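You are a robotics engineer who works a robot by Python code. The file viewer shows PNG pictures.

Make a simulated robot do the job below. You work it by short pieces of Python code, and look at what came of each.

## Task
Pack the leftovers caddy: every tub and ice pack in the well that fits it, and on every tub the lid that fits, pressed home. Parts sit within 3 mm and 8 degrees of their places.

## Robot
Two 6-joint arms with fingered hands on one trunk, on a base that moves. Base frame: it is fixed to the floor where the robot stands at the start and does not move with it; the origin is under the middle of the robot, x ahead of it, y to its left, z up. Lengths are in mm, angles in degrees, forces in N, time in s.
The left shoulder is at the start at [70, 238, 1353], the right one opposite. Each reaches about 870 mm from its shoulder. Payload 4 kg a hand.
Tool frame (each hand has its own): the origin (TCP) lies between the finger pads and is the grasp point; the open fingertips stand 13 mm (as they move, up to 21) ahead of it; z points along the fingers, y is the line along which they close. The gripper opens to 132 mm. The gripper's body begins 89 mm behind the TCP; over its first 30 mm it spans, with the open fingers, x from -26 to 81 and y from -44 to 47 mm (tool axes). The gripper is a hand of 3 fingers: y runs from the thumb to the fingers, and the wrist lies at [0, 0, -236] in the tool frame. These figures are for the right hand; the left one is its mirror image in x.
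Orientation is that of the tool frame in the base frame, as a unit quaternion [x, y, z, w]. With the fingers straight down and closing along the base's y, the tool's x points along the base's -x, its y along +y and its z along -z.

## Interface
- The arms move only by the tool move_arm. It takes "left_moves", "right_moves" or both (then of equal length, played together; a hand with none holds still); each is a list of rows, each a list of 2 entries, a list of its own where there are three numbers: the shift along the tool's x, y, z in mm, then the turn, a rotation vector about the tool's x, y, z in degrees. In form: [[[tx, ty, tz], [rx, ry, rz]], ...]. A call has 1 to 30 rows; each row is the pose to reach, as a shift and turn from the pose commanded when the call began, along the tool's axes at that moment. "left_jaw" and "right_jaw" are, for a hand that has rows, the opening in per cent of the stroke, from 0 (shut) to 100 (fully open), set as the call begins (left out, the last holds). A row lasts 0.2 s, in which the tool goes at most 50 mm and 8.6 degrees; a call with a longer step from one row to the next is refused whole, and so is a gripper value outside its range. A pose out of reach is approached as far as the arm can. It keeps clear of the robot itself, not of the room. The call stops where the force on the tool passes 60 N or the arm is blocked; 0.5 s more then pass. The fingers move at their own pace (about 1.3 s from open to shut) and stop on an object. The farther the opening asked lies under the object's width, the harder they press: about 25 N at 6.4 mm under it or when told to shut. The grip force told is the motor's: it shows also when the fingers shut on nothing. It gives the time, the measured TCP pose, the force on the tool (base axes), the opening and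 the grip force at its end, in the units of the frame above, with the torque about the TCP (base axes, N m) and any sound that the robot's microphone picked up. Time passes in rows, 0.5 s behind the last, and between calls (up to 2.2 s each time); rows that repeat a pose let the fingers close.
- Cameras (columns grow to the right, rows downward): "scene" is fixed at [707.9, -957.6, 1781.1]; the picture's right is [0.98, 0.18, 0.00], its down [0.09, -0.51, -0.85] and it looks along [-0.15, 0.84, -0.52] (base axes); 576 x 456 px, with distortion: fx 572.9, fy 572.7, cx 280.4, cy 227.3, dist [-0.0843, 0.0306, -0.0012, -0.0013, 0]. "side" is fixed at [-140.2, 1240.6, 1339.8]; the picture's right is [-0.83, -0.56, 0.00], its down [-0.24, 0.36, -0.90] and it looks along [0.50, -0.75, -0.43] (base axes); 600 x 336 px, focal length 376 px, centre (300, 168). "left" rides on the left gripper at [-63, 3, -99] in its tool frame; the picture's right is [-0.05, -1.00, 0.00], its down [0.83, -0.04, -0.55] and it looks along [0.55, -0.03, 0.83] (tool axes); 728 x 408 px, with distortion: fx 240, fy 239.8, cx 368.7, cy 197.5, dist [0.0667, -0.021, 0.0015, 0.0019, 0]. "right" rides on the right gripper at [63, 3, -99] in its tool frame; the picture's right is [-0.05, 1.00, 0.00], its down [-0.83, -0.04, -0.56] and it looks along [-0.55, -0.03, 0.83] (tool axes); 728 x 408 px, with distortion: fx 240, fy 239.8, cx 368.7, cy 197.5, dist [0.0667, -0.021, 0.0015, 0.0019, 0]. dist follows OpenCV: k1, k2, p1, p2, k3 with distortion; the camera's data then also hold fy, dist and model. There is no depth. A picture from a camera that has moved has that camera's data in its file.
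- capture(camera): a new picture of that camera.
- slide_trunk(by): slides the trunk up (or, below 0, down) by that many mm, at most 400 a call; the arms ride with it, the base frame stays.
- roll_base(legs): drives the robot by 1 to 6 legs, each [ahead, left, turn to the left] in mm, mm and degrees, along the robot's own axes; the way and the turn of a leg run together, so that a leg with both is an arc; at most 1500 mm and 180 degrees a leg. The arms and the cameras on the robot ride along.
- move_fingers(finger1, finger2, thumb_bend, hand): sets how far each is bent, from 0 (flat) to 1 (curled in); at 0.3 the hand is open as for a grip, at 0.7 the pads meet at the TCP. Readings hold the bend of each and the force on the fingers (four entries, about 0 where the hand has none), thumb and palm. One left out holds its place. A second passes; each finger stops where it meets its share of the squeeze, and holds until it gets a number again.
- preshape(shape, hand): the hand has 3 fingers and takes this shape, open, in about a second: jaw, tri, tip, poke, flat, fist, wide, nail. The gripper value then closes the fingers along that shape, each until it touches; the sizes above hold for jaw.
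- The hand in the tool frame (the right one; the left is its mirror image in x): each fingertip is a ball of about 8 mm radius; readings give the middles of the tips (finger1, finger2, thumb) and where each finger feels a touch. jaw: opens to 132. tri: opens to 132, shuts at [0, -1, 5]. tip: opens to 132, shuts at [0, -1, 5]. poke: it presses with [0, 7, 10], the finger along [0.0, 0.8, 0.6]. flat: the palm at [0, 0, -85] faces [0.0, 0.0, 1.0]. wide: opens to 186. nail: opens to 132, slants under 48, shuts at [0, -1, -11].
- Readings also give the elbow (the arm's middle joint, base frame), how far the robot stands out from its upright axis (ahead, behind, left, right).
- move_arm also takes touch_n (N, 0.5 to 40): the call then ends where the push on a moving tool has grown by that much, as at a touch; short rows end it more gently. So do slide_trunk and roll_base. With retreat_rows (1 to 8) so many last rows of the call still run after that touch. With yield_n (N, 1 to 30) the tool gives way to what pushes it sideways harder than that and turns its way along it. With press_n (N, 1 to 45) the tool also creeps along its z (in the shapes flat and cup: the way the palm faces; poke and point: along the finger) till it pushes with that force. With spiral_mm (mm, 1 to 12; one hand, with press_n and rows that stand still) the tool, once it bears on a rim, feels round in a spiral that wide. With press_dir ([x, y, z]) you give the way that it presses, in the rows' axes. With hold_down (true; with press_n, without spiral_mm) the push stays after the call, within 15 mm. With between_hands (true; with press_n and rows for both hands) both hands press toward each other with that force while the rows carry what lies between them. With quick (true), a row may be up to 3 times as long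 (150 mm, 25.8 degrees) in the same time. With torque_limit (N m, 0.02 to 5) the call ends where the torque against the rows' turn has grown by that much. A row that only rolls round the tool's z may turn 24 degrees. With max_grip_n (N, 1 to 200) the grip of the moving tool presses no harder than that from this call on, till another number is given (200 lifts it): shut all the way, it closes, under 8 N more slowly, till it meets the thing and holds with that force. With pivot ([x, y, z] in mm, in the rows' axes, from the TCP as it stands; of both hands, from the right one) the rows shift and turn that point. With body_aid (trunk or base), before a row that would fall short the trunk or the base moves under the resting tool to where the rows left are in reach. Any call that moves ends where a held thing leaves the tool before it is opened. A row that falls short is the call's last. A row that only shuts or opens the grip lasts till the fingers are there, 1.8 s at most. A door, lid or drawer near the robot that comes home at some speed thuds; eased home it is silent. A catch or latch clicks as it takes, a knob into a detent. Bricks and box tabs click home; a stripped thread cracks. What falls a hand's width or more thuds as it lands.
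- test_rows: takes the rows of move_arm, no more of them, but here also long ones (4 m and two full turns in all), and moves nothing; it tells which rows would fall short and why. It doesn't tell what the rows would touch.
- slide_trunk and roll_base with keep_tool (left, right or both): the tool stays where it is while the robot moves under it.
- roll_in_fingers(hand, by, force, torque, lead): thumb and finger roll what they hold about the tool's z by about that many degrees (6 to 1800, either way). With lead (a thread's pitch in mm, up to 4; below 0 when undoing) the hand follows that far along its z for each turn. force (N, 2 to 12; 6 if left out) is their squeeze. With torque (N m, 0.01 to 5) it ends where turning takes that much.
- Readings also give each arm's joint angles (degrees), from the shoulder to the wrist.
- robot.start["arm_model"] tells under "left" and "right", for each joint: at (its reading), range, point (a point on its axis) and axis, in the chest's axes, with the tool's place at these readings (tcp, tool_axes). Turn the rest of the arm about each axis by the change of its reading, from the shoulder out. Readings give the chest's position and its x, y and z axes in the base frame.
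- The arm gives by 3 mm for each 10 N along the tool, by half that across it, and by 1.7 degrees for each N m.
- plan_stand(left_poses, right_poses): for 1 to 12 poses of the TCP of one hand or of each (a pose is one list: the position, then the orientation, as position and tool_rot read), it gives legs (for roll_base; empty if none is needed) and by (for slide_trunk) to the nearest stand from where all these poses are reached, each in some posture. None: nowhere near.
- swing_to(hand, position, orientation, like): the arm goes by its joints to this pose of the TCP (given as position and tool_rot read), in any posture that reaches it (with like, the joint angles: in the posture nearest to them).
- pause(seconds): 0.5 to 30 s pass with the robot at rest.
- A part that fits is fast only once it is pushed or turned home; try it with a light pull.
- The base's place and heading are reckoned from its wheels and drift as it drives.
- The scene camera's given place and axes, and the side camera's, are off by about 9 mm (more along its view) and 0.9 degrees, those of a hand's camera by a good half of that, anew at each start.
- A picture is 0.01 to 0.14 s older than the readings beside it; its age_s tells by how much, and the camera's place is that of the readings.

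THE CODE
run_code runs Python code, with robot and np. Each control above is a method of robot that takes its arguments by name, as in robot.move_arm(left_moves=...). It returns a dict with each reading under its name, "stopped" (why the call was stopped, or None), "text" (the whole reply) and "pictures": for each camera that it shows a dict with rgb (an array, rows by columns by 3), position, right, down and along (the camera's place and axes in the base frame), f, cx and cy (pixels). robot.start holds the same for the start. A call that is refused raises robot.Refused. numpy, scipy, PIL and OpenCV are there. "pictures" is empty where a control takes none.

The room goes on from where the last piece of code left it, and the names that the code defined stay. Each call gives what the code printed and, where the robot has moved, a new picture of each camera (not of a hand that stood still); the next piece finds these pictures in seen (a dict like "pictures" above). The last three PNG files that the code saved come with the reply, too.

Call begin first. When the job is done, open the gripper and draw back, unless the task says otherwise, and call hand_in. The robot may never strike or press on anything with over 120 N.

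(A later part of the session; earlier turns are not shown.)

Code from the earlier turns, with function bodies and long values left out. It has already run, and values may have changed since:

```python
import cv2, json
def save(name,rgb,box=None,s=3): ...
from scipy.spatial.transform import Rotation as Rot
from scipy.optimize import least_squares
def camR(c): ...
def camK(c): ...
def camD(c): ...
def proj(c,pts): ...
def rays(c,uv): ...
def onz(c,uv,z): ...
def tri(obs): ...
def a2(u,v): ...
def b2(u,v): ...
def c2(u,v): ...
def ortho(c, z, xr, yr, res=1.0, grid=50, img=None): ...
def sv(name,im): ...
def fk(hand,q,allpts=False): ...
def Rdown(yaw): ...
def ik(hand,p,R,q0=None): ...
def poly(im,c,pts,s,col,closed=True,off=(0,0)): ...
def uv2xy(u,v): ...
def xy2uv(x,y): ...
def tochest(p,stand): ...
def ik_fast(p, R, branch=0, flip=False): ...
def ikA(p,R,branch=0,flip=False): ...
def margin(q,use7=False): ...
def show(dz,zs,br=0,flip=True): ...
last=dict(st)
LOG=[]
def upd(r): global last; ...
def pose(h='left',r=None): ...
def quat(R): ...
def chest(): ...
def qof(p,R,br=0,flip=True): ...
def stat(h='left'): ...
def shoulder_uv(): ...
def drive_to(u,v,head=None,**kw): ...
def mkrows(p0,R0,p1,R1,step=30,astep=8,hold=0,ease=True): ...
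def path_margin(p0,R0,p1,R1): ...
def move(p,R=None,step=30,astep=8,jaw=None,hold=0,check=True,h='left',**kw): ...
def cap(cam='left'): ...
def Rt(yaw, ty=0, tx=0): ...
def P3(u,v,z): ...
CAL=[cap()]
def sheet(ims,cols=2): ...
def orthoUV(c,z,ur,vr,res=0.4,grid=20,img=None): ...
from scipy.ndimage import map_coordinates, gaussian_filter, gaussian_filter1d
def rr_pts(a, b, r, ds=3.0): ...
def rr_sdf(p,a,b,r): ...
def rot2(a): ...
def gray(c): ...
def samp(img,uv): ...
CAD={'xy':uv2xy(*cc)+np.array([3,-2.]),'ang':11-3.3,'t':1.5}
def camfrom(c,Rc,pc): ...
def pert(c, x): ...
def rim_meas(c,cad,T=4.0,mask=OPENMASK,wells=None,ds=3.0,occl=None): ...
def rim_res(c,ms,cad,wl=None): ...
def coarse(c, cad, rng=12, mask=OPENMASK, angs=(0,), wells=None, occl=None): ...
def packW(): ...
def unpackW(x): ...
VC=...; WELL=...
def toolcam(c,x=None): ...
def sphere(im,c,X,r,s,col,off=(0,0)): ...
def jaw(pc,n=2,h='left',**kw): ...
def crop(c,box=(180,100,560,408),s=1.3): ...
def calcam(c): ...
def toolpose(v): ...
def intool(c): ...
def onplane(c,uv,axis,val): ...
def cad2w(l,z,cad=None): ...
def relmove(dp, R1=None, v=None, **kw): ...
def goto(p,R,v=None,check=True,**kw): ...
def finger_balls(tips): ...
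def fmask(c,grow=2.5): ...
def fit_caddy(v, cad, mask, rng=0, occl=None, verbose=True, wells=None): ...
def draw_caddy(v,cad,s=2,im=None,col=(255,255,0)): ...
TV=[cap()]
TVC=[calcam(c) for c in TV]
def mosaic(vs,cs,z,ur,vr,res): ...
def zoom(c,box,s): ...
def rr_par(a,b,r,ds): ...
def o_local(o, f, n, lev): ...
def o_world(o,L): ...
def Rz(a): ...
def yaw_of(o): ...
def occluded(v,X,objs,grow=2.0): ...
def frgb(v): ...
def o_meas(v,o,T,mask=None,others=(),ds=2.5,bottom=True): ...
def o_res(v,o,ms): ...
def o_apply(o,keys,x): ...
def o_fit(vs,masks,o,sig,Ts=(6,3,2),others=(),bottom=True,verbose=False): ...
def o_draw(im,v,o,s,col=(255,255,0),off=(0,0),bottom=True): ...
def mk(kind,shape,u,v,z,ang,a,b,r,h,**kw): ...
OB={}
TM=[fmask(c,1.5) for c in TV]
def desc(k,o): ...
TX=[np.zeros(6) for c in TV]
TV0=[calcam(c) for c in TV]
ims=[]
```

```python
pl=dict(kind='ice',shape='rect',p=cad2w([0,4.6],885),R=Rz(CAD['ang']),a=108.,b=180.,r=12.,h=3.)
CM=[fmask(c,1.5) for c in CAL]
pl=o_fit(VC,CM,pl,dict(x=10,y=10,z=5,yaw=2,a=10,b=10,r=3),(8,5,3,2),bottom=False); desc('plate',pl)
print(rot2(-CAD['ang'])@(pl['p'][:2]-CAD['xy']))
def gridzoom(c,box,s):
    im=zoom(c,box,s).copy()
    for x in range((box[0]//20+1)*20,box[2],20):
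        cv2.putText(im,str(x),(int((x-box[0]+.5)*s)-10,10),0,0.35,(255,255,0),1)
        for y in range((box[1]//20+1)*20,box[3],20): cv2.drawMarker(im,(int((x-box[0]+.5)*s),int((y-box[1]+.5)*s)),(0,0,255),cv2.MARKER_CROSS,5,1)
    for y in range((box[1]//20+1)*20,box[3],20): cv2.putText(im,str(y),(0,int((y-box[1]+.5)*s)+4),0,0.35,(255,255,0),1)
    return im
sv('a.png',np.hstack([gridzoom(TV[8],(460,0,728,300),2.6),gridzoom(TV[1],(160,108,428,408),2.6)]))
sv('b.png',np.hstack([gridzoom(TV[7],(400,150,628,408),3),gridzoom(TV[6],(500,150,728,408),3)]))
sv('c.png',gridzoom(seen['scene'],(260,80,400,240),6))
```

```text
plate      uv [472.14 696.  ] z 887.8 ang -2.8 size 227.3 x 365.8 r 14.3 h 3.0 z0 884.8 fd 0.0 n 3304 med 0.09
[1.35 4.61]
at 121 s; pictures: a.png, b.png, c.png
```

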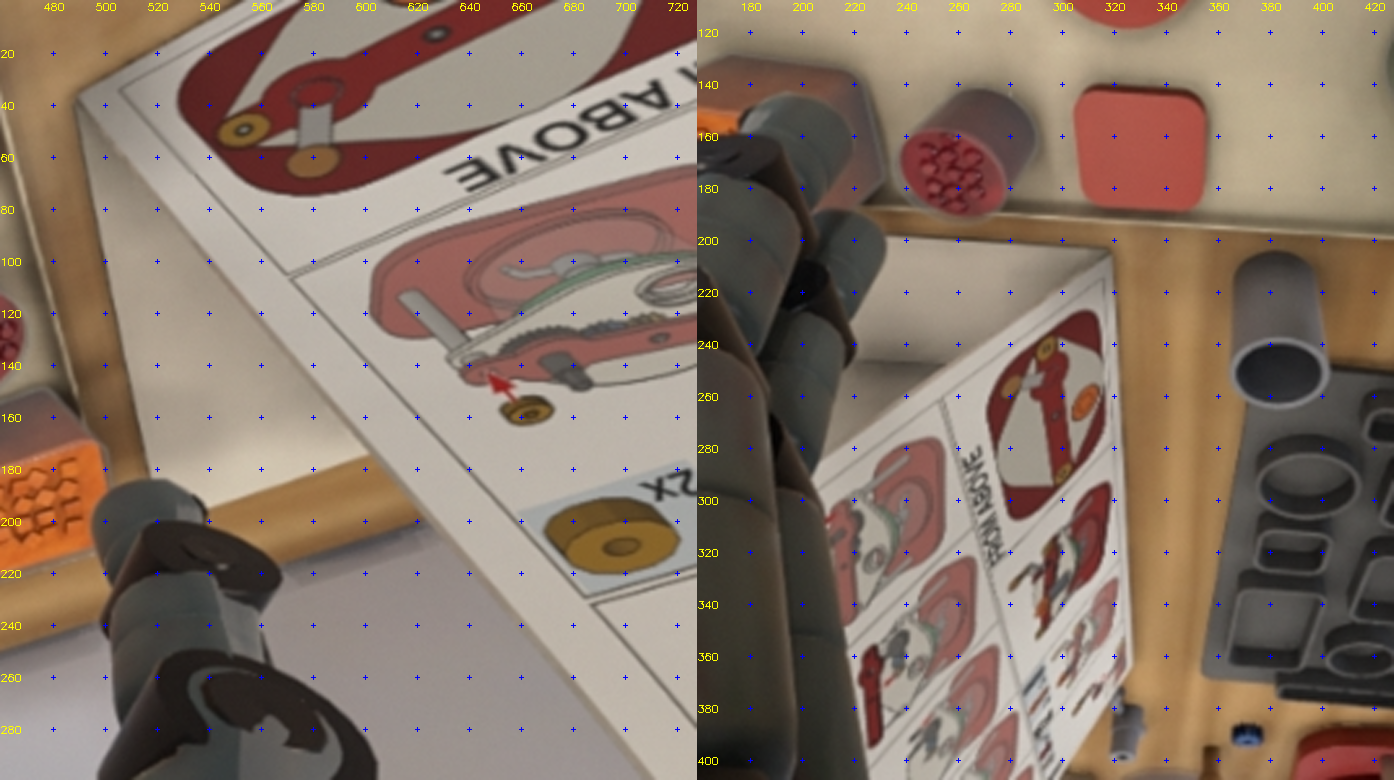

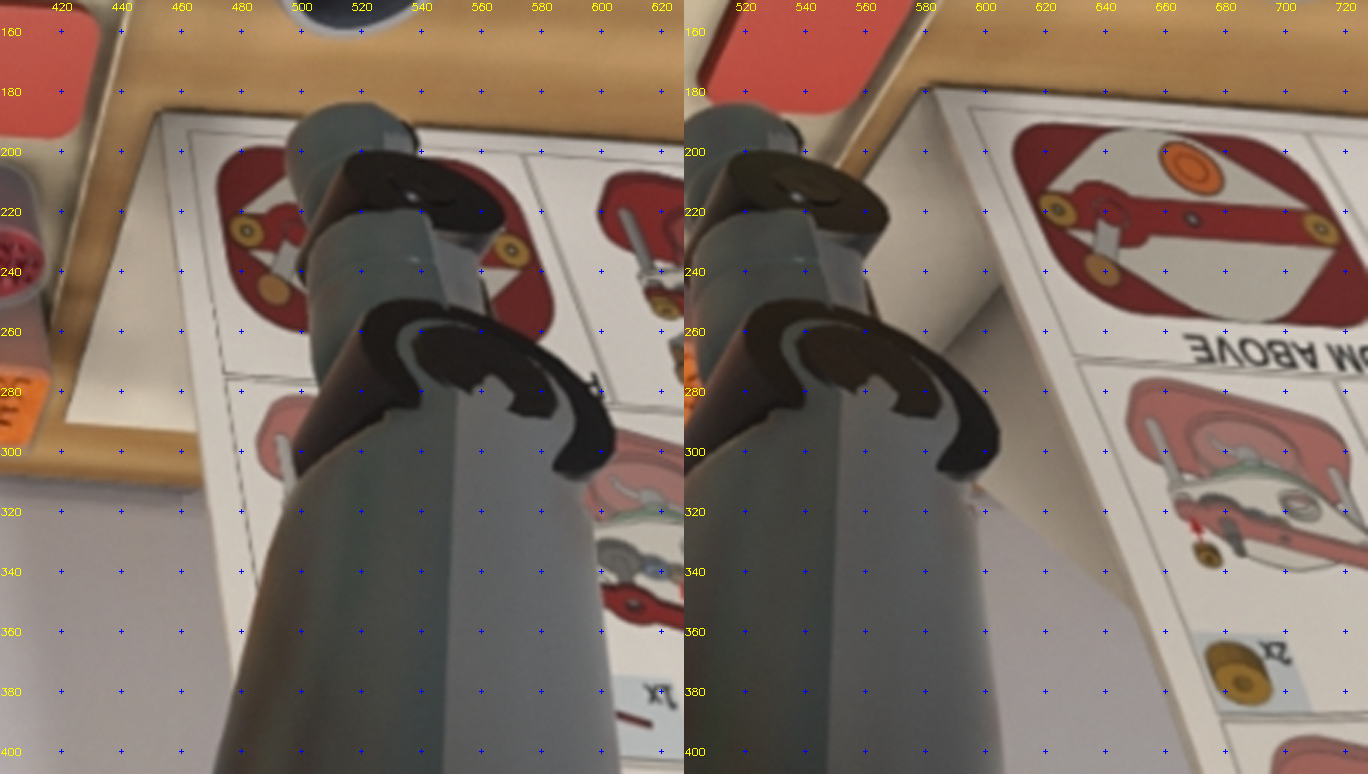

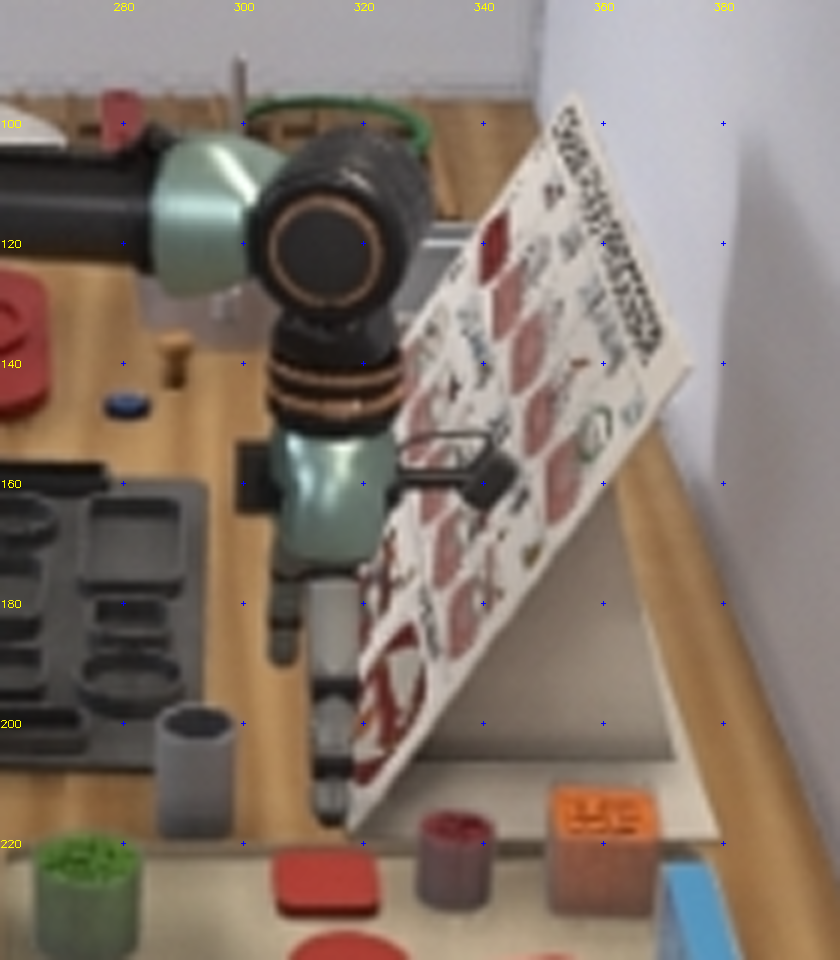

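```python
X,e=tri([(TVC[8],(490,37)),(TVC[7],(453,187)),(TVC[6],(582,179)),(TVC[1],(318,203))]); print('card corner',xy2uv(*X[:2]),X[2],e)
def pn(v,a,b): d=rays(v,[a,b]); n=np.cross(d[0],d[1]); return n/np.linalg.norm(n)
ns=np.array([pn(TVC[8],(490,37),(700,292)),pn(TVC[7],(453,187),(477,375)),pn(TVC[6],(582,179),(668,400)),pn(TVC[1],(318,205),(210,280))])
d=np.linalg.svd(ns)[2][-1]; d*=np.sign(d[2]); print('edge dir uvz',xy2uv(*d[:2]),d[2],ns@d)
X2,e=tri([(TVC[1],(384,251)),(TVC[7],(524,134))]); print('tube top',xy2uv(*X2[:2]),X2[2],e)
# nominal sizes
SZ={'S':(40.,40.),'M':(47.,44.),'L':(54.,48.)}
LEN={'S':76.,'M':91.6,'L':107.8}
ZT=884.2; ZP=887.8
def nominal(k):
    kind,nm=k.split('_')
    if kind=='ice': return dict(a=49.6,b=11.,r=6.5,h=55.)
    w,h=SZ[nm[-1]]; e=2.45 if kind=='lid' else 0
    a=(LEN[nm[-1]] if nm.startswith('rect') else w)/2+e; b=w/2+e
    return dict(a=a,b=b,r=b if nm.startswith('rnd') else 8.6+e,h=8.5 if kind=='lid' else h)
for k in OB:
    if OB[k]['kind']=='tub':
        o=dict(OB[k],**nominal(k)); o['fd']=3.8; o['p']=np.r_[o['p'][:2],ZT+o['h']]
        OB[k]=o_fit(TVC,TM,o,dict(x=5,y=5,z=3,yaw=5,fd=.3),(3,2,1.5),[oo for kk,oo in OB.items() if kk!=k],bottom=False); desc(k,OB[k])
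```

```text
card corner [656.52 438.56] 880.6477596123838 [array([-0.4,  0.4]), array([-0., -0.]), array([-1.6, -0.1]), array([0.3, 1.3])]
edge dir uvz [ 0.5  -0.01] 0.8635114896879863 [-0.  0.  0. -0.]
tube top [575.11 456.13] 935.1961886182586 [array([ 0.2, -0.2]), array([0.3, 0.3])]
tub_sqL    uv [773.52 379.87] z 932.8 ang -3.9 size 54.0 x 54.0 r 8.6 h 48.0 z0 884.8 fd 4.2 n 622 med 0.21
tub_rndS   uv [701.31 377.93] z 924.7 ang -0.0 size 40.0 x 40.0 r 20.0 h 40.0 z0 884.7 fd 4.0 n 592 med 0.21
tub_rndL   uv [518.78 335.14] z 932.3 ang -0.0 size 54.0 x 54.0 r 27.0 h 48.0 z0 884.3 fd 3.8 n 636 med 0.19
tub_sqS    uv [521.3  154.32] z 924.2 ang -9.9 size 40.0 x 40.0 r 8.6 h 40.0 z0 884.2 fd 3.1 n 523 med 0.18
tub_rndM   uv [512.93  93.75] z 928.7 ang -0.0 size 47.0 x 47.0 r 23.5 h 44.0 z0 884.7 fd 2.3 n 374 med 0.14
tub_sqM    uv [610.96  17.66] z 924.3 ang -6.6 size 47.0 x 47.0 r 8.6 h 44.0 z0 880.3 fd -0.4 n 542 med 0.13
tub_rectM  uv [578.13 -57.52] z 929.6 ang -26.9 size 91.6 x 47.0 r 8.6 h 44.0 z0 885.6 fd 4.0 n 478 med 0.15
tub_rectS  uv [747.5  -50.47] z 921.1 ang -37.9 size 76.0 x 40.0 r 8.6 h 40.0 z0 881.1 fd 0.7 n 208 med 0.24
tub_rectL  uv [759.64  68.46] z 928.4 ang -13.4 size 107.8 x 54.0 r 8.6 h 48.0 z0 880.4 fd 0.4 n 976 med 0.16
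at 121 s; pictures: none, as the robot has not moved
```

```python
def hand_balls(w):
    B=[]
    fd=np.interp(w,[20,40,72,132],[32,39.6,52.2,70]); fp=np.interp(w,[20,40,72,132],[46,49,55,60])
    td=np.interp(w,[20,40,72,132],[28,35.5,47.2,69]); tp=np.interp(w,[20,40,72,132],[49,52.4,56.7,60])
    for x,sg,ch in [(-12,1,[(w/2+8,5,8),(fd,-15,9.5),(fp,-46,12),(35,-95,13)]),(12,1,[(w/2+8,5,8),(fd,-15,9.5),(fp,-46,12),(35,-95,13)]),(0,-1,[(w/2+9,4,9),(td,-16.5,10.5),(tp,-44,13),(35,-95,14)])]:
        ch=np.array(ch)
        for a,b in zip(ch[:-1],ch[1:]):
            for t in np.linspace(0,1,9): e=a+(b-a)*t; B.append((x,sg*e[0],e[1],e[2]))
    return np.array(B)
def clearance(p,R,w,objs):
    B=hand_balls(w); X=B[:,:3]@R.T+p; best=(99,None)
    for k,o in objs.items():
        A=(X-o['p'])@o['R']; d2=rr_sdf(A[:,:2],o['a'],o['b'],min(o['r'],o['a'],o['b'])); dz=A[:,2]
        d=np.hypot(np.maximum(d2,0),np.maximum(dz,0))+np.minimum(np.maximum(d2,dz),0)-B[:,3]
        if d.min()<best[0]: best=(round(float(d.min()),1),k)
    return best
WOF={'ice_far':'iceL','ice_mid':'iceR'}
def wellname(k): return WOF.get(k,k.split('_')[1])
def placed(k,cad,flip=0):
    o=dict(OB[k],**nominal(k)); wn=wellname(k); w=WELL[wn]
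    z=ZP+(o['h'] if o['kind']!='lid' else SZ[wn[-1]][1]+2.)
    o['p']=cad2w(w['c'],z,cad); o['R']=Rz(cad['ang']+(90 if wn.startswith('rect') else 0)+flip); return o
for k in OB:
    if OB[k]['kind']=='tub':
        OB[k]['fd']=3.8; OB[k]['p'][2]=ZT+OB[k]['h']
OB['tub_rectS']['p'][:2]=uv2xy(747.3,-50.4)
def yaws(o,step=15):
    y0=yaw_of(o)
    c={'rect':(0,180),'sq':(0,90,180,270),'rnd':range(0,360,step)}[o['shape']]
    return sorted([(y0+a+270)%360-270 for a in c])
DEPTH=10
def tcp_for(o,depth=None):
    if o['kind']=='lid': return o['p']+[0,0,-8.5+13.0]
    return o['p']+[0,0,5-(DEPTH if depth is None else depth)]
print('TRAY')
for k,o in OB.items():
    oth={kk:oo for kk,oo in OB.items() if kk!=k and (o['kind']!='lid' or oo['kind']=='lid')}
    print(k,[(round(y),)+clearance(tcp_for(o),Rdown(y),2*o['b']+8,oth) for y in yaws(o,45)])
print('CADDY')
for k in OB:
    o=placed(k,CAD); oth={kk:placed(kk,CAD) for kk in OB if wellname(kk)!=wellname(k) and (OB[kk]['kind']!='lid' or (o['kind']=='lid' and SZ[kk[-1]][1]<=SZ[k[-1]][1]))}
    print(k,[(round(y-CAD['ang']),)+clearance(tcp_for(o),Rdown(y),2*o['b']+5,oth) for y in yaws(o,45)])
```

```text
TRAY
lid_sqM [(-259, 42.8, 'lid_rndL'), (-169, 3.4, 'lid_rndL'), (-79, 38.3, 'lid_rndL'), (11, 2.5, 'lid_rndL')]
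lid_rndL [(-259, 10.1, 'lid_rectM'), (-214, 20.2, 'lid_sqM'), (-169, 2.3, 'lid_sqM'), (-124, 13.2, 'lid_rectM'), (-79, 7.4, 'lid_rectM'), (-34, 9.6, 'lid_sqM'), (11, 2.8, 'lid_sqM'), (56, 6.9, 'lid_sqM')]
lid_rectM [(-245, 28.6, 'lid_rndL'), (-65, 38.6, 'lid_rndL')]
lid_sqL [(-181, 7.5, 'lid_rectM'), (-91, 7.5, 'lid_sqS'), (-1, 2.8, 'lid_rectM'), (89, 3.3, 'lid_sqS')]
lid_sqS [(-189, 15.9, 'lid_rectL'), (-99, 2.8, 'lid_sqL'), (-9, 23.1, 'lid_sqL'), (81, 7.2, 'lid_sqL')]
lid_rectL [(-247, 5.1, 'lid_sqS'), (-67, 7.5, 'lid_sqS')]
lid_rectS [(-197, 40.1, 'lid_rectL'), (-17, 43.8, 'lid_rndL')]
lid_rndM [(-259, 39.4, 'lid_rectL'), (-214, 31.8, 'lid_rectL'), (-169, 56.4, 'lid_rectL'), (-124, 58.1, 'lid_rectL'), (-79, 29.8, 'lid_rectL'), (-34, 26.2, 'lid_rectL'), (11, 45.3, 'lid_rectL'), (56, 69.1, 'lid_rectL')]
lid_rndS [(-259, 87.6, 'lid_rectL'), (-214, 98.0, 'lid_rectL'), (-169, 71.2, 'lid_rectL'), (-124, 72.5, 'lid_rectL'), (-79, 96.0, 'lid_rndM'), (-34, 86.8, 'lid_rectL'), (11, 65.0, 'lid_rectL'), (56, 65.6, 'lid_rectL')]
tub_sqL [(-263, 2.8, 'tub_rndS'), (-173, 10.7, 'ice_far'), (-83, 3.1, 'tub_rndS'), (7, 21.0, 'ice_far')]
tub_rndS [(-259, -3.0, 'tub_sqL'), (-214, 9.3, 'tub_sqL'), (-169, 27.4, 'tub_sqL'), (-124, -2.4, 'tub_sqL'), (-79, -7.0, 'tub_sqL'), (-34, -1.5, 'tub_sqL'), (11, 27.6, 'lid_sqM'), (56, 9.3, 'tub_sqL')]
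tub_rndL [(-259, 54.0, 'lid_rectS'), (-214, 30.1, 'lid_rectS'), (-169, 27.0, 'lid_rectS'), (-124, 32.2, 'lid_rectS'), (-79, 56.3, 'lid_sqM'), (-34, 37.6, 'lid_rectS'), (11, 25.9, 'lid_rectS'), (56, 39.9, 'lid_rectS')]
tub_sqS [(-269, 15.9, 'lid_rectL'), (-179, -8.1, 'tub_rndM'), (-89, 14.7, 'lid_rectL'), (1, -8.6, 'tub_rndM')]
tub_rndM [(-259, 28.2, 'lid_rectL'), (-214, 4.5, 'tub_sqS'), (-169, -5.3, 'tub_sqS'), (-124, 14.9, 'tub_sqS'), (-79, 23.0, 'tub_sqS'), (-34, -5.5, 'tub_sqS'), (11, -7.0, 'tub_sqS'), (56, 3.8, 'tub_sqS')]
tub_sqM [(-266, -2.5, 'ice_mid'), (-176, 5.5, 'tub_rectM'), (-86, -7.7, 'ice_mid'), (4, 11.8, 'tub_rectM')]
tub_rectM [(-196, 8.6, 'tub_sqM'), (-16, 3.2, 'tub_sqM')]
tub_rectS [(-207, 31.3, 'lid_rndS'), (-27, 36.5, 'tub_rectL')]
tub_rectL [(-182, 25.6, 'lid_sqL'), (-2, 26.0, 'lid_sqL')]
ice_far [(-260, 31.9, 'lid_rectM'), (-80, 32.7, 'lid_rectM')]
ice_mid [(-252, 1.0, 'tub_sqM'), (-72, 2.3, 'tub_rectL')]
CADDY
lid_sqM [(-270, -0.8, 'tub_rndL'), (-180, -0.8, 'ice_mid'), (-90, 0.0, 'tub_rndL'), (0, 1.0, 'ice_mid')]
lid_rndL [(-270, 0.0, 'lid_sqM'), (-225, 0.5, 'ice_mid'), (-180, 0.3, 'lid_sqS'), (-135, 11.4, 'lid_sqM'), (-90, -1.3, 'lid_sqM'), (-45, 5.0, 'lid_sqS'), (0, 0.9, 'lid_sqS'), (45, 3.0, 'lid_sqM')]
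lid_rectM [(-270, 3.9, 'lid_sqM'), (-90, 1.9, 'lid_sqM')]
lid_sqL [(-270, -2.1, 'lid_rndM'), (-180, 11.6, 'lid_rndS'), (-90, 1.1, 'lid_rndM'), (0, 8.8, 'lid_rndS')]
lid_sqS [(-270, 6.9, 'lid_rectS'), (-180, -3.7, 'tub_rndL'), (-90, 7.7, 'lid_rectS'), (0, -4.7, 'tub_rndL')]
lid_rectL [(-270, 2.5, 'lid_rndM'), (-90, 8.0, 'lid_rndM')]
lid_rectS [(-270, 5.6, 'lid_rndS'), (-90, 0.8, 'tub_rectL')]
lid_rndM [(-270, -2.9, 'tub_rectL'), (-225, 1.1, 'tub_sqL'), (-180, 3.0, 'ice_far'), (-135, 0.1, 'tub_rectL'), (-90, -2.6, 'tub_rectL'), (-45, 0.5, 'tub_rectL'), (0, 1.0, 'ice_far'), (45, 1.1, 'tub_sqL')]
lid_rndS [(-270, 5.2, 'lid_rectS'), (-225, 3.2, 'tub_rectM'), (-180, 1.1, 'tub_rectM'), (-135, 3.4, 'tub_rectM'), (-90, 5.1, 'lid_rectS'), (-45, 7.8, 'lid_rectS'), (0, 1.1, 'tub_rectM'), (45, 7.8, 'tub_sqL')]
tub_sqL [(-270, -0.5, 'tub_rndM'), (-180, 11.2, 'tub_rndS'), (-90, 0.8, 'tub_rndM'), (0, 6.6, 'ice_far')]
tub_rndS [(-270, 6.4, 'tub_rectS'), (-225, 0.1, 'tub_rectM'), (-180, -3.3, 'tub_rectM'), (-135, 0.6, 'tub_rectM'), (-90, 4.0, 'tub_rectS'), (-45, 5.1, 'tub_sqL'), (0, -0.6, 'tub_rectM'), (45, 4.8, 'tub_sqL')]
tub_rndL [(-270, -0.4, 'tub_sqM'), (-225, -3.1, 'ice_mid'), (-180, -0.9, 'tub_sqS'), (-135, 13.4, 'tub_sqM'), (-90, 0.4, 'tub_sqM'), (-45, 5.0, 'tub_sqS'), (0, -0.5, 'tub_sqS'), (45, 3.3, 'tub_sqM')]
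tub_sqS [(-270, 5.7, 'tub_rectS'), (-180, -7.6, 'tub_rndL'), (-90, 9.0, 'tub_rectS'), (0, -6.6, 'tub_rndL')]
tub_rndM [(-270, -5.6, 'tub_sqL'), (-225, -1.8, 'tub_sqL'), (-180, 0.4, 'ice_far'), (-135, -3.0, 'tub_rectL'), (-90, -6.5, 'tub_rectL'), (-45, -2.0, 'tub_rectL'), (0, -2.2, 'ice_far'), (45, -1.8, 'tub_sqL')]
tub_sqM [(-270, -2.1, 'tub_rndL'), (-180, -4.1, 'ice_mid'), (-90, -3.9, 'tub_rndL'), (0, -1.4, 'ice_mid')]
tub_rectM [(-270, 5.7, 'tub_sqM'), (-90, 1.1, 'tub_sqM')]
tub_rectS [(-270, 4.4, 'tub_rndS'), (-90, -2.9, 'tub_rectL')]
tub_rectL [(-270, 2.3, 'tub_rndM'), (-90, 10.1, 'tub_rndM')]
ice_far [(-180, 8.3, 'tub_rndM'), (0, 7.5, 'tub_rndM')]
ice_mid [(-180, 5.6, 'tub_sqM'), (0, 5.5, 'tub_sqM')]
at 121 s; pictures: none, as the robot has not moved
```

```python
import inspect
_o_meas=o_meas
def o_local(o,f,n,lev):
    ins=np.where(lev>=2,o.get('wall',0),0.)
    r=min(o['r'],o['a'],o['b'])
    xy=f*np.array([o['a']-r,o['b']-r])+n*(r-ins)[:,None]
    z=np.where(lev==0,-o['h'],np.where((lev==3)|((lev==2)&(o.get('lum',0)>0)),-o.get('fd',0),0.))
    return np.c_[xy,z]
for k in OB:
    OB[k].pop('ms',None)
    if OB[k]['kind']=='tub':
        o=o_fit(TVC,TM,OB[k],dict(x=5,y=5,yaw=5,fd=1),(2,1.5),[oo for kk,oo in OB.items() if kk!=k],bottom=False); o.pop('ms'); OB[k]=o; desc(k,o)
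TRAY={k:dict(o) for k,o in OB.items()}      # what still lies on the tray (tray frame)
INCAD={}                                     # what sits in the caddy (caddy frame)
OFF={'tray':np.zeros(3),'cad':np.zeros(3)}
PIV={'tray':P3(650,170,0),'cad':np.r_[CAD['xy'],0]}
def tolocal(v,fr,off=None,ex=(0,0,0)):
    off=OFF[fr] if off is None else off
    Rr=Rot.from_rotvec(np.radians([ex[1],ex[2],0])).as_matrix()@Rz(off[2])
    return camfrom(v,camR(v)@Rr.T,Rz(off[2])@(v['position']-PIV[fr])+PIV[fr]+[off[0],off[1],ex[0]])
def toreported(p,R,fr):
    off=OFF[fr]; return Rz(-off[2])@(np.array(p)-PIV[fr]-[off[0],off[1],0])+PIV[fr],Rz(-off[2])@R
def held_mask(c,M,grow=3):
    if HELD is None: return M
    o=HELD['o']; f,n=rr_par(o['a']+grow,o['b']+grow,o['r']+grow,4); oo=dict(o,a=o['a']+grow,b=o['b']+grow,r=o['r']+grow,h=o['h']+2)
    X=np.vstack([o_world(oo,o_local(oo,f,n,np.full(len(f),l))) for l in (0,1)])
    M=M.copy(); cv2.fillPoly(M,[cv2.convexHull(np.round(proj(intool(c),X)).astype(np.int32))],255); return M
HELD=None
def coarse_tray(v,M,rng=25):
    I=v['rgb'].astype(np.float32); red=((I[...,0]-I[...,1])/(I[...,0]+10)>0.42).astype(np.float32)*2-1; red[M>0]=0
    PP=[];SS=[]
    for k,o in TRAY.items():
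        if o['kind']!='lid': continue
        for g,sg in ((-3,1),(-7,1),(5,-1),(9,-1)):
            p,n=rr_pts(o['a']+g,o['b']+g,max(o['r']+g,1),6); X=o_world(o,np.c_[p,np.zeros(len(p))])
            q=(X-v['position'])@camR(v).T; ok=(q[:,2]>20)&((q[:,0]**2+q[:,1]**2)<2.5*q[:,2]**2)
            PP.append(X[ok]);SS.append(np.full(ok.sum(),sg))
    PP=np.vstack(PP);SS=np.concatenate(SS); best=(-1e9,)
    for dx in np.arange(-rng,rng+.1,2):
        for dy in np.arange(-rng,rng+.1,2):
            uv=proj(v,PP-[dx,dy,0]); s=(map_coordinates(red,[uv[:,1],uv[:,0]],order=0,cval=0)*SS).sum()-0.01*(dx*dx+dy*dy)**.5
            if s>best[0]: best=(s,dx,dy)
    return best
def look(fr,rng=0,verbose=True,c=None):
    c=c or cap(); v0=calcam(c); frgb(v0); gray(v0); M=held_mask(c,fmask(c,1.5))
    objs=TRAY if fr=='tray' else INCAD
    occl=(lambda v,X:occluded(v,X,list(objs.values()),3.5)) if objs else None
    if rng:
        v=tolocal(v0,fr)
        if fr=='tray': b=coarse_tray(v,M,rng); OFF[fr][:2]+=b[1:3]
        else:
            b=coarse(v,CAD,rng,M,angs=(-1.5,0,1.5),occl=occl); OFF[fr][2]-=b[3]; OFF[fr][:2]=rot2(-b[3])@(OFF[fr][:2]-np.array(b[1:3]))
    x0=np.r_[OFF[fr],0,0,0]; x=x0.copy()
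    for T in ((6,3.5,2,1.5) if rng else (4,2,1.5)):
        v=tolocal(v0,fr,x[:3],x[3:])
        MS=[(o,o_meas(v,o,T,M,[oo for kk,oo in objs.items() if kk!=k],bottom=(o['kind']!='tub' and fr=='tray'))) for k,o in objs.items() if fr=='tray' or o.get('use')]
        MS=[a for a in MS if a[1]]
        ms=rim_meas(v,CAD,min(T,3.5),M,occl=occl) if fr=='cad' else None
        def f(x):
            v=tolocal(v0,fr,x[:3],x[3:])
            res=[o_res(v,o,m_)*(0.3 if o['kind']=='tub' else 1) for o,m_ in MS]
            if ms is not None and len(ms[0]): res.append(rim_res(v,ms,CAD))
            return np.concatenate(res+[(x[:2]-x0[:2])/20,[(x[2]-x0[2])/(1.0 if rng else 0.25),(x[3]-(0.7 if fr=='tray' else 0.3))/0.7],x[4:]/0.07])
        r=least_squares(f,x,loss='soft_l1' if T>2 else 'cauchy',f_scale=.4); x=r.x
    OFF[fr]=x[:3].copy(); v=tolocal(v0,fr,x[:3],x[3:]); v['M']=M; v['c']=c; v['nfit']=len(r.fun)-6; v['med']=float(np.median(np.abs(r.fun)))
    if verbose: print('look',fr,x,'n',v['nfit'],'med %.2f'%v['med'])
    return v
def pct(w): return float(np.clip((w+1.3)/1.33,0,100))
def servo(fr,p,R,tol=0.4,n=4,atol=0.3,v=None,verbose=True,step=20):
    for i in range(n+1):
        v=v or look(fr,verbose=False); p0,R0=toolpose(v)
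        e=np.array(p)-p0; a=Rot.from_matrix(R@R0.T).as_rotvec(degrees=True)
        if verbose: print('  servo err',e,a,'n',v['nfit'],'med %.2f'%v['med'])
        if (np.abs(e[:2]).max()<tol and abs(e[2])<2*tol and np.abs(a).max()<atol) or i==n: return v
        r=relmove(e,R,v,hold=1,step=step)
        if r['stopped']: raise Exception('stopped')
        v=None
def overlay(v,objs,s=2,cad=False):
    im=draw_caddy(v,CAD,s) if cad else cv2.resize(v['rgb'],None,fx=s,fy=s,interpolation=cv2.INTER_CUBIC)
    for o in objs: o_draw(im,v,o,s)
    return im
def grasp_pose(o,yaw,depth=None):
    R=Rdown(yaw); p=tcp_for(o,depth); w=2*o['b']
    if o['shape']=='rnd':
        d=o['b']-(np.sqrt((o['b']+8)**2-144)-8); p=p-R[:,1]*d/2; w-=d
    return p,R,w
k='tub_rndM'; pg,Rg,wg=grasp_pose(TRAY[k],-79); print(pg,wg)
move(np.r_[pg[:2],1000],Rg,jaw=pct(wg+10),hold=1)
v=look('tray',rng=10); v=servo('tray',pg+[0,0,35],Rg,v=v)
sv('a.png',overlay(v,TRAY.values()))
```

```text
tub_sqL    uv [773.77 380.18] z 932.2 ang -3.8 size 54.0 x 54.0 r 8.6 h 48.0 z0 884.2 fd 3.9 n 628 med 0.21
tub_rndS   uv [701.38 378.09] z 924.2 ang -0.0 size 40.0 x 40.0 r 20.0 h 40.0 z0 884.2 fd 3.7 n 591 med 0.22
tub_rndL   uv [518.77 335.16] z 932.2 ang -0.0 size 54.0 x 54.0 r 27.0 h 48.0 z0 884.2 fd 3.8 n 636 med 0.19
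tub_sqS    uv [521.3  154.32] z 924.2 ang -9.9 size 40.0 x 40.0 r 8.6 h 40.0 z0 884.2 fd 3.1 n 524 med 0.19
tub_rndM   uv [512.78  93.81] z 928.2 ang -0.0 size 47.0 x 47.0 r 23.5 h 44.0 z0 884.2 fd 2.0 n 372 med 0.18
tub_sqM    uv [610.97  17.67] z 928.2 ang -6.6 size 47.0 x 47.0 r 8.6 h 44.0 z0 884.2 fd 3.6 n 541 med 0.16
tub_rectM  uv [578.1  -57.86] z 928.2 ang -26.9 size 91.6 x 47.0 r 8.6 h 44.0 z0 884.2 fd 2.9 n 467 med 0.19
tub_rectS  uv [747.81 -50.7 ] z 924.2 ang -37.9 size 76.0 x 40.0 r 8.6 h 40.0 z0 884.2 fd 3.7 n 206 med 0.23
tub_rectL  uv [759.71  68.44] z 932.2 ang -13.4 size 107.8 x 54.0 r 8.6 h 48.0 z0 884.2 fd 4.2 n 976 med 0.16
[484.3 189.7 923.2] 44.6247317584214
look tray [ 1.15  1.58  0.2   2.44 -0.25  0.02] n 904 med 0.07
  servo err [ -3.53   2.46 -43.06] [-0.03  0.24 -0.2 ] n 904 med 0.07
  servo err [ 0.41 -0.95 -0.65] [-0.02 -0.39 -0.16] n 738 med 0.11
  servo err [-0.38  0.77  0.24] [-0.09  0.07  0.32] n 739 med 0.11
  servo err [-0.03  0.26  0.23] [-0.15  0.03 -0.  ] n 739 med 0.11
at 127 s; pictures: scene, left, side, a.png
```

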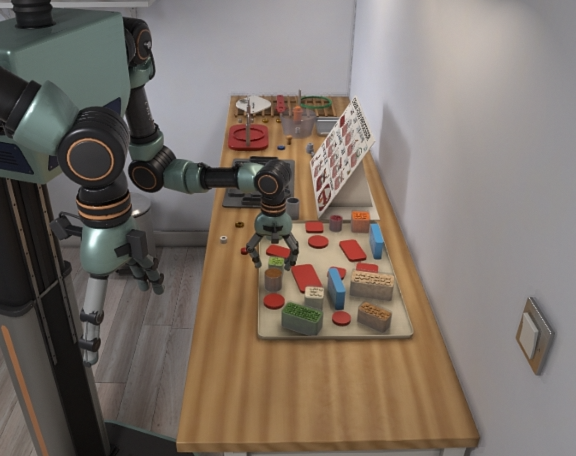

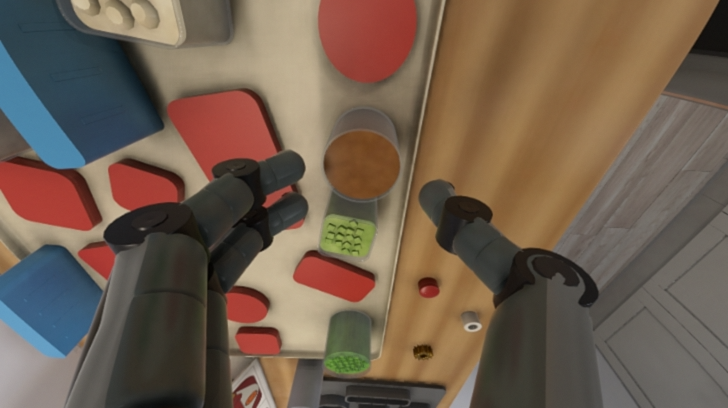

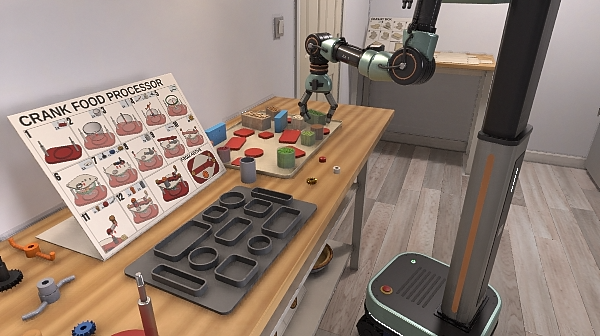

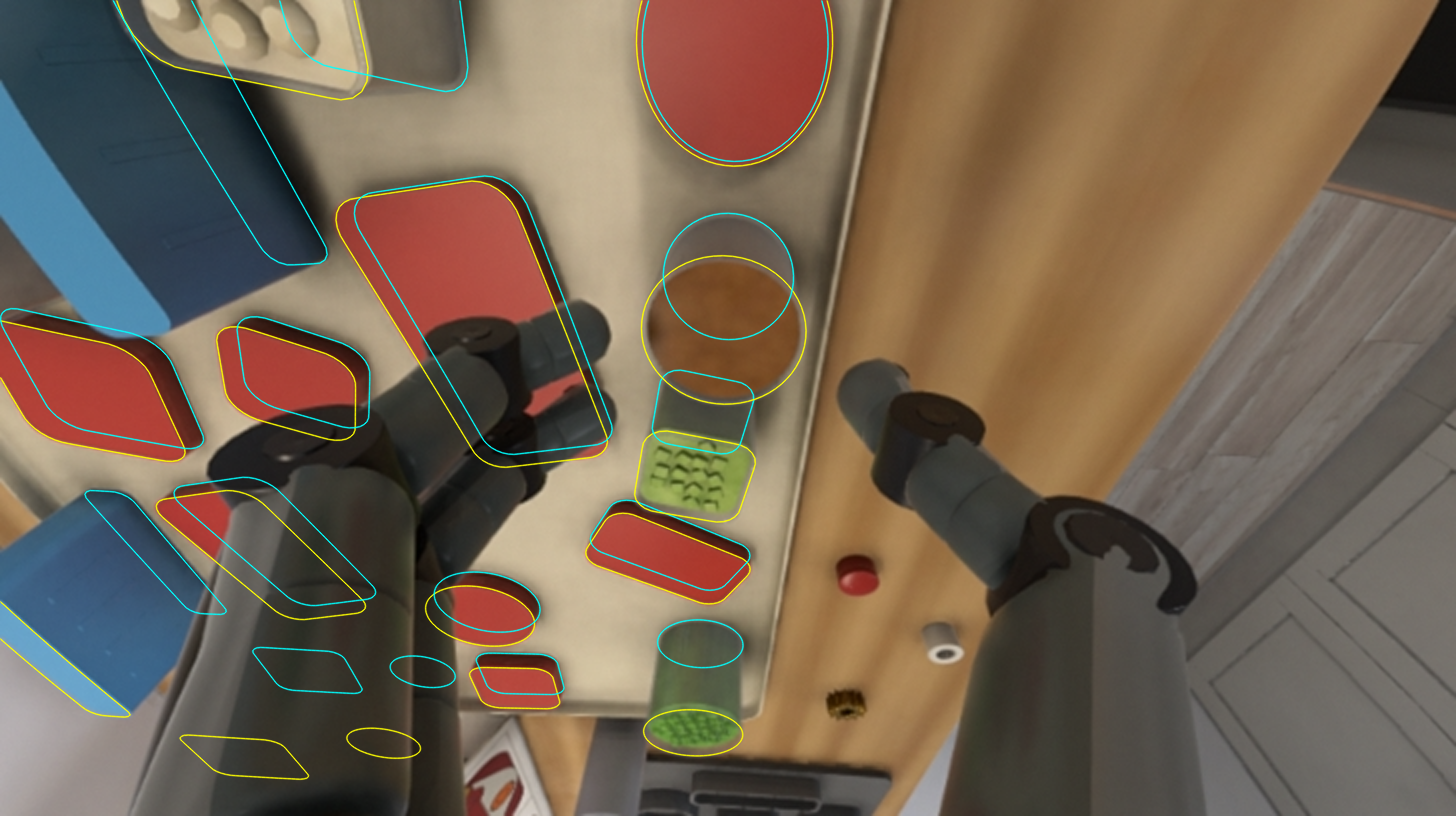

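```python
v=look('tray',verbose=False); p0,R0=toolpose(v); pc=p0.copy()
for d in ([1,0,0],[1,0,0],[-1,0,0],[-1,0,0],[0,0.5,0],[0,0.5,0],[0,-0.5,0],[0,-0.5,0],[0,0,20],[0,0,-20],[0,0,0]):
    relmove(d,None,v,hold=0); pc+=d
    v=look('tray',verbose=False); p1,R1=toolpose(v)
    upd(robot.pause(seconds=0.7)); v=look('tray',verbose=False); p2,R2=toolpose(v)
    print(d,p1-pc,p2-pc,Rot.from_matrix(R2@R0.T).as_rotvec(degrees=True),last['left_joint angles'],last['chest position'][2])
```

```text
[1, 0, 0] [-1.25  0.08 -0.45] [-0.88 -0.31 -0.51] [0.   0.05 0.18] [-3.2, 8.5, 0.0, 103.5, 8.4, -100.2, 21.3] 1486.6
[1, 0, 0] [-1.16 -0.01 -1.35] [-0.68 -0.83 -0.77] [0.   0.04 0.18] [-3.0, 8.4, 0.0, 103.3, 8.2, -100.1, 21.3] 1486.6
[-1, 0, 0] [ 0.29 -0.87 -0.76] [ 0.06 -0.67 -0.51] [0.01 0.05 0.18] [-3.0, 8.4, 0.0, 103.3, 8.3, -100.2, 21.3] 1486.6
[-1, 0, 0] [ 0.57 -0.72 -0.26] [-0.13 -0.66 -0.26] [0.02 0.05 0.18] [-3.2, 8.4, 0.0, 103.6, 8.3, -100.2, 21.3] 1486.6
[0, 0.5, 0] [-0.2  -0.57  0.  ] [-0.56  0.09  0.  ] [0.03 0.04 0.18] [-3.3, 8.7, 0.0, 103.7, 8.5, -100.2, 21.4] 1486.6
[0, 0.5, 0] [-0.56 -0.44  0.  ] [-0.53 -0.52  0.03] [0.01 0.03 0.18] [-3.3, 8.7, 0.0, 103.7, 8.5, -100.2, 21.4] 1486.6
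[0, -0.5, 0] [ 0.38 -0.7  -0.77] [ 0.14 -0.54 -0.52] [0.02 0.04 0.18] [-3.2, 8.6, 0.0, 103.5, 8.4, -100.2, 21.3] 1486.6
[0, -0.5, 0] [-0.77 -0.89 -0.24] [-0.56 -0.34  0.07] [0.01 0.05 0.18] [-3.3, 8.5, 0.0, 103.8, 8.4, -100.3, 21.4] 1486.6
[0, 0, 20] [-1.11  0.39  1.04] [-0.99  0.47  0.29] [0.03 0.04 0.18] [-2.9, 9.2, 0.0, 107.0, 9.2, -103.8, 22.1] 1486.6
[0, 0, -20] [-0.47 -0.7  -0.14] [-0.86 -0.42 -0.31] [0.01 0.05 0.18] [-3.3, 8.5, 0.0, 103.8, 8.4, -100.2, 21.4] 1486.6
[0, 0, 0] [-0.9  -0.36 -0.24] [-0.85 -0.33 -0.22] [0.02 0.05 0.18] [-3.3, 8.5, 0.0, 103.8, 8.4, -100.2, 21.4] 1486.6
at 140 s; pictures: scene, side
```

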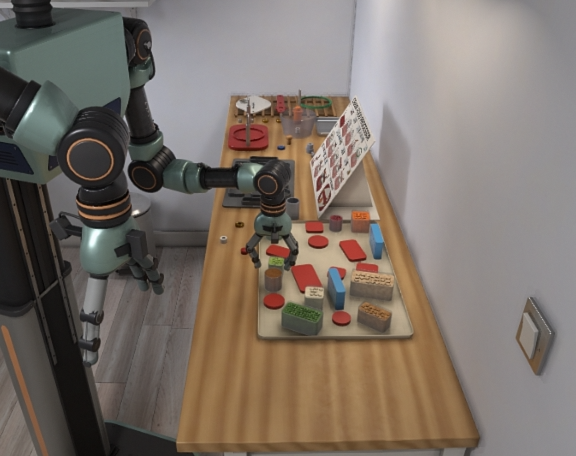

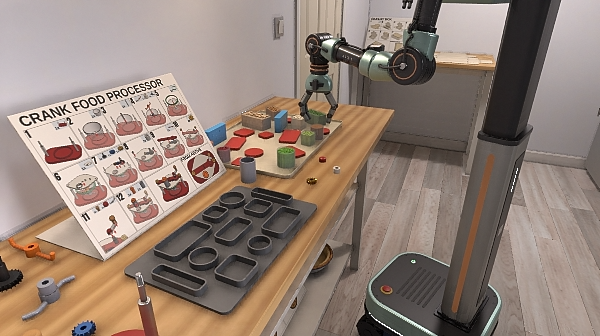

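```python
def servo(fr,p,R,tol=0.4,n=4,atol=0.35,v=None,verbose=True,step=20,ztol=0.8,hold=4,**kw):
    for i in range(n+1):
        v=v or look(fr,verbose=False); pp,RR=(p(v) if callable(p) else (p,R)); p0,R0=toolpose(v)
        e=np.array(pp)-p0; a=Rot.from_matrix(RR@R0.T).as_rotvec(degrees=True)
        if verbose: print('  servo err',e,a,'n',v['nfit'],'med %.2f'%v['med'])
        if (np.abs(e[:2]).max()<tol and abs(e[2])<ztol and np.abs(a).max()<atol) or i==n: v['err']=e; return v
        g=1.0 if np.linalg.norm(e)>2 else 0.8
        r=relmove(e*g,Rot.from_rotvec(np.radians(a*g)).as_matrix()@R0,v,hold=hold,step=step,**kw)
        if r['stopped']: raise Exception('stopped')
        v=None
def fing(): print('  w',last['left_grip_width'],'gf',last['left_finger_force'],'ff',last['left_finger forces'],'touch',last.get('left_touch'),'F',last['left_wrist_force'],'tips',last['left_fingertips'])
def to_tool(o,v):
    p,R=toolpose(v); return dict(o,p=R.T@(o['p']-p),R=R.T@o['R'])
def from_tool(o,v):
    p,R=toolpose(v); return dict(o,p=R@o['p']+p,R=R@o['R'])
def odesc(o): 
    z=o['R'][:,2]
    return 'p %s  tilt(x,y) %s yaw %.2f n %s med %.2f'%(o['p'],np.degrees(z[:2]),np.degrees(np.arctan2(o['R'][1,0],o['R'][0,0])),o.get('n'),o.get('med',0))
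r=relmove(pg-toolpose(v)[0],Rg,v,step=5,touch_n=5,hold=2)
v=servo('tray',pg,Rg,n=1); fing()
o=TRAY.pop(k)
r=jaw(pct(wg-12),5,max_grip_n=15); fing()
v=look('tray'); o2=o_fit([v],[v['M']],o,dict(x=3,y=3,yaw=3),(4,2,1.5),bottom=False); print(o2['p']-o['p'])
h0=to_tool(o2,v); print(odesc(h0)); c0=v['c']
sv('a.png',overlay(v,[o2]))
```

```text
servo err [-0.75  0.08 -0.18] [ 0.18  0.06 -0.17] n 571 med 0.09
  servo err [-0.17 -0.15  0.25] [0.16 0.02 0.32] n 564 med 0.09
  w 54.9 gf 0.1 ff [0.0, 0.0, 0.0, 0.0, 0.0, 0.1] touch [[-16.2, 29.1, 12.3], [6.5, 28.8, 13.6], None] F [-0.2, -0.2, 0.1] tips [[-12.6, 34.8, 4.9], [11.6, 36.2, 4.2], [0.5, -36.8, 4.1]]
  w 40.2 gf 14.5 ff [7.4, 5.9, 0.0, 0.0, 13.1, 0.0] touch [[-9.5, 23.0, 4.9], [9.1, 22.5, 5.6], [0.0, -22.0, 3.7]] F [0.4, -0.3, -0.5] tips [[-12.7, 29.9, 4.9], [11.8, 28.0, 5.3], [0.0, -28.4, 3.8]]
look tray [ 1.36  0.39  0.04  0.73 -0.04  0.02] n 489 med 0.10
[0.28 0.33 0.  ]
p [ 0.07  1.21 -5.39]  tilt(x,y) [-0.16  0.  ] yaw 89.67 n 36 med 0.24
at 146 s; pictures: scene, left, side, a.png
```

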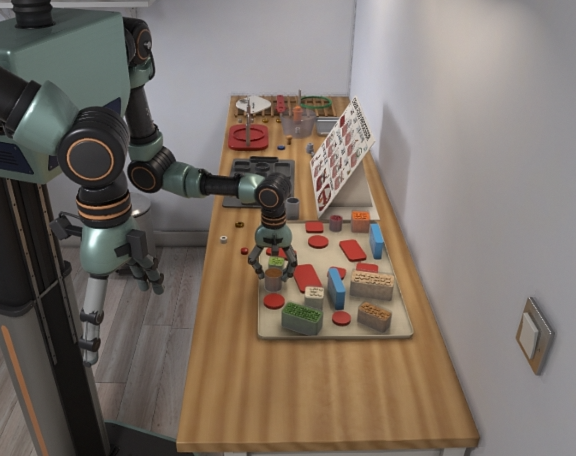

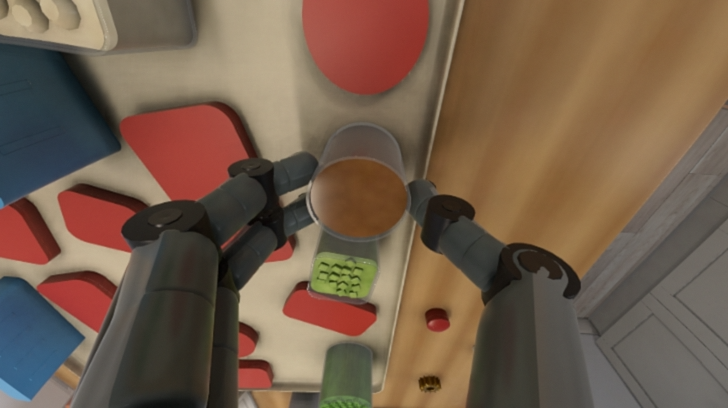

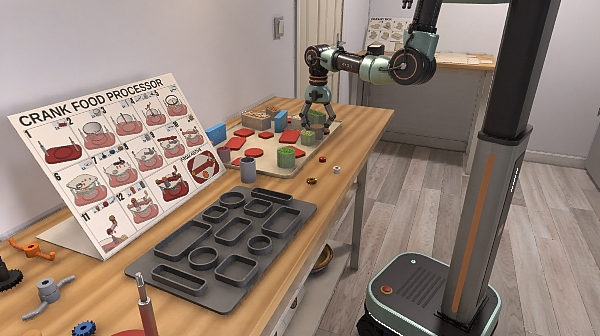

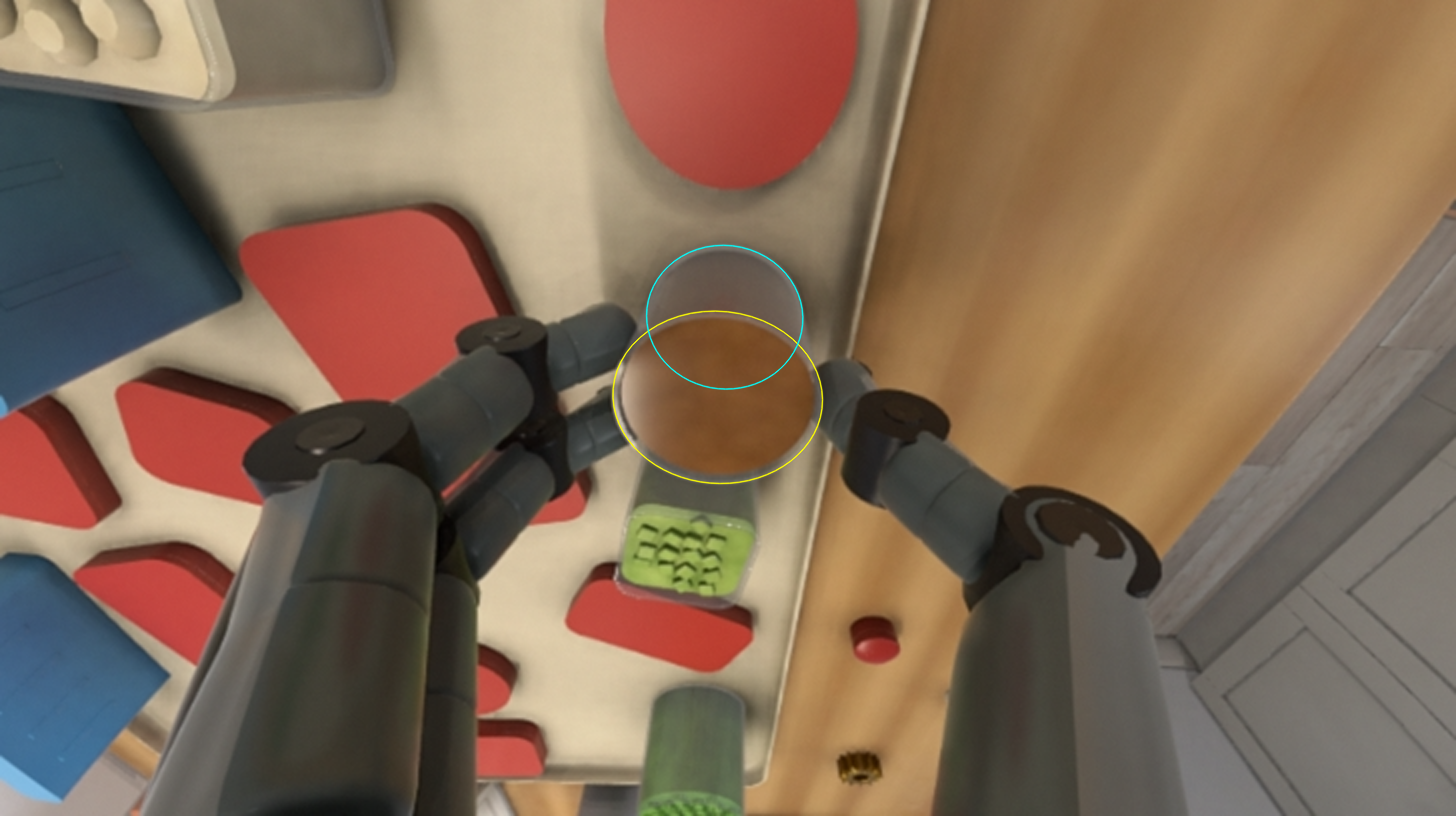

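```python
def upd(r):
    global last
    if 'left_position' in r: last.pop('left_touch',None)
    for k,v in r.items():
        if k!='pictures': last[k]=v
    LOG.append({k:v for k,v in r.items() if k!='pictures'})
    if r.get('stopped'): print('STOPPED:',r['stopped'])
    for ln in r['text'].split('\n'):
        if any(s in ln.lower() for s in('sound','heard','click','thud')): print('  >>',ln)
    return r
def fmask2(c,zmax=-9,grow=0.5):
    tc=intool(c); M=np.zeros((408,728),np.uint8)
    for x,y,z,r in hand_balls(c['w']):
        if z>zmax or z<-60: continue
        X=np.array([x,y,z]); r=r+grow+(2 if x<0 else 0)
        d=X-tc['position']; D=np.linalg.norm(d); d=d/D; e1=np.cross(d,[0.3,0.1,1]);e1/=np.linalg.norm(e1);e2=np.cross(d,e1)
        a=np.linspace(0,2*np.pi,20); pts=X-d*r*r/D+r*np.sqrt(1-(r/D)**2)*(np.outer(np.cos(a),e1)+np.outer(np.sin(a),e2))
        cv2.fillPoly(M,[np.round(proj(tc,pts)).astype(np.int32)],255)
    return M
def fit_held(c,o,sig=None,bottom=False,Ts=(3,2,1.5)):
    tc=intool(c); tc.pop('frgb',None)
    o2=o_fit([tc],[fmask2(c)],o,sig or dict(x=1,y=1,z=1,yaw=1,rx=1,ry=1),Ts,bottom=bottom); o2.pop('ms'); return o2
hb=fit_held(c0,h0); print('before',odesc(hb))
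HELD=dict(k=k,o=h0)
relmove([0,0,12],step=4); relmove([0,0,65],step=20,hold=1); fing()
c=cap(); h1=fit_held(c,h0); print('after ',odesc(h1))
r=drive_to(130,700); stat()
c=cap(); h1=fit_held(c,h0); print('after drive',odesc(h1))
v=look('cad',rng=21,c=c); sv('a.png',overlay(v,[from_tool(h0,v)],cad=True))
```

```text
before p [-0.07  1.31 -5.57]  tilt(x,y) [-0.56  0.19] yaw 89.67 n 58 med 0.07
  w 40.2 gf 14.9 ff [7.4, 5.7, 0.1, 0.0, 13.0, 0.1] touch [[-9.7, 22.9, 4.4], [9.5, 21.7, 5.0], [0.3, -22.4, 3.8]] F [-0.4, 0.7, -0.6] tips [[-12.7, 29.9, 4.9], [11.8, 28.0, 5.3], [0.0, -28.4, 3.8]]
after  p [-0.19  1.38 -5.65]  tilt(x,y) [-0.17  0.32] yaw 89.67 n 56 med 0.07
left p [ 327.4  725.3 1001.2] yaw -79.9 tilt [-0.16 -0.01] F [0.1, -0.3, -0.7] w 40.2 gf 15.6 q [-2.3, 10.2, 0.0, 110.4, 10.9, -107.7, 22.6] base [-108.3, 512.6, -8.7] chestz 1485.3
after drive p [-0.19  1.31 -5.69]  tilt(x,y) [-0.56  0.33] yaw 89.67 n 58 med 0.08
look cad [-6.35  1.2   0.85  0.65  0.    0.17] n 556 med 0.13
at 152 s; pictures: scene, right, left, side, a.png
```

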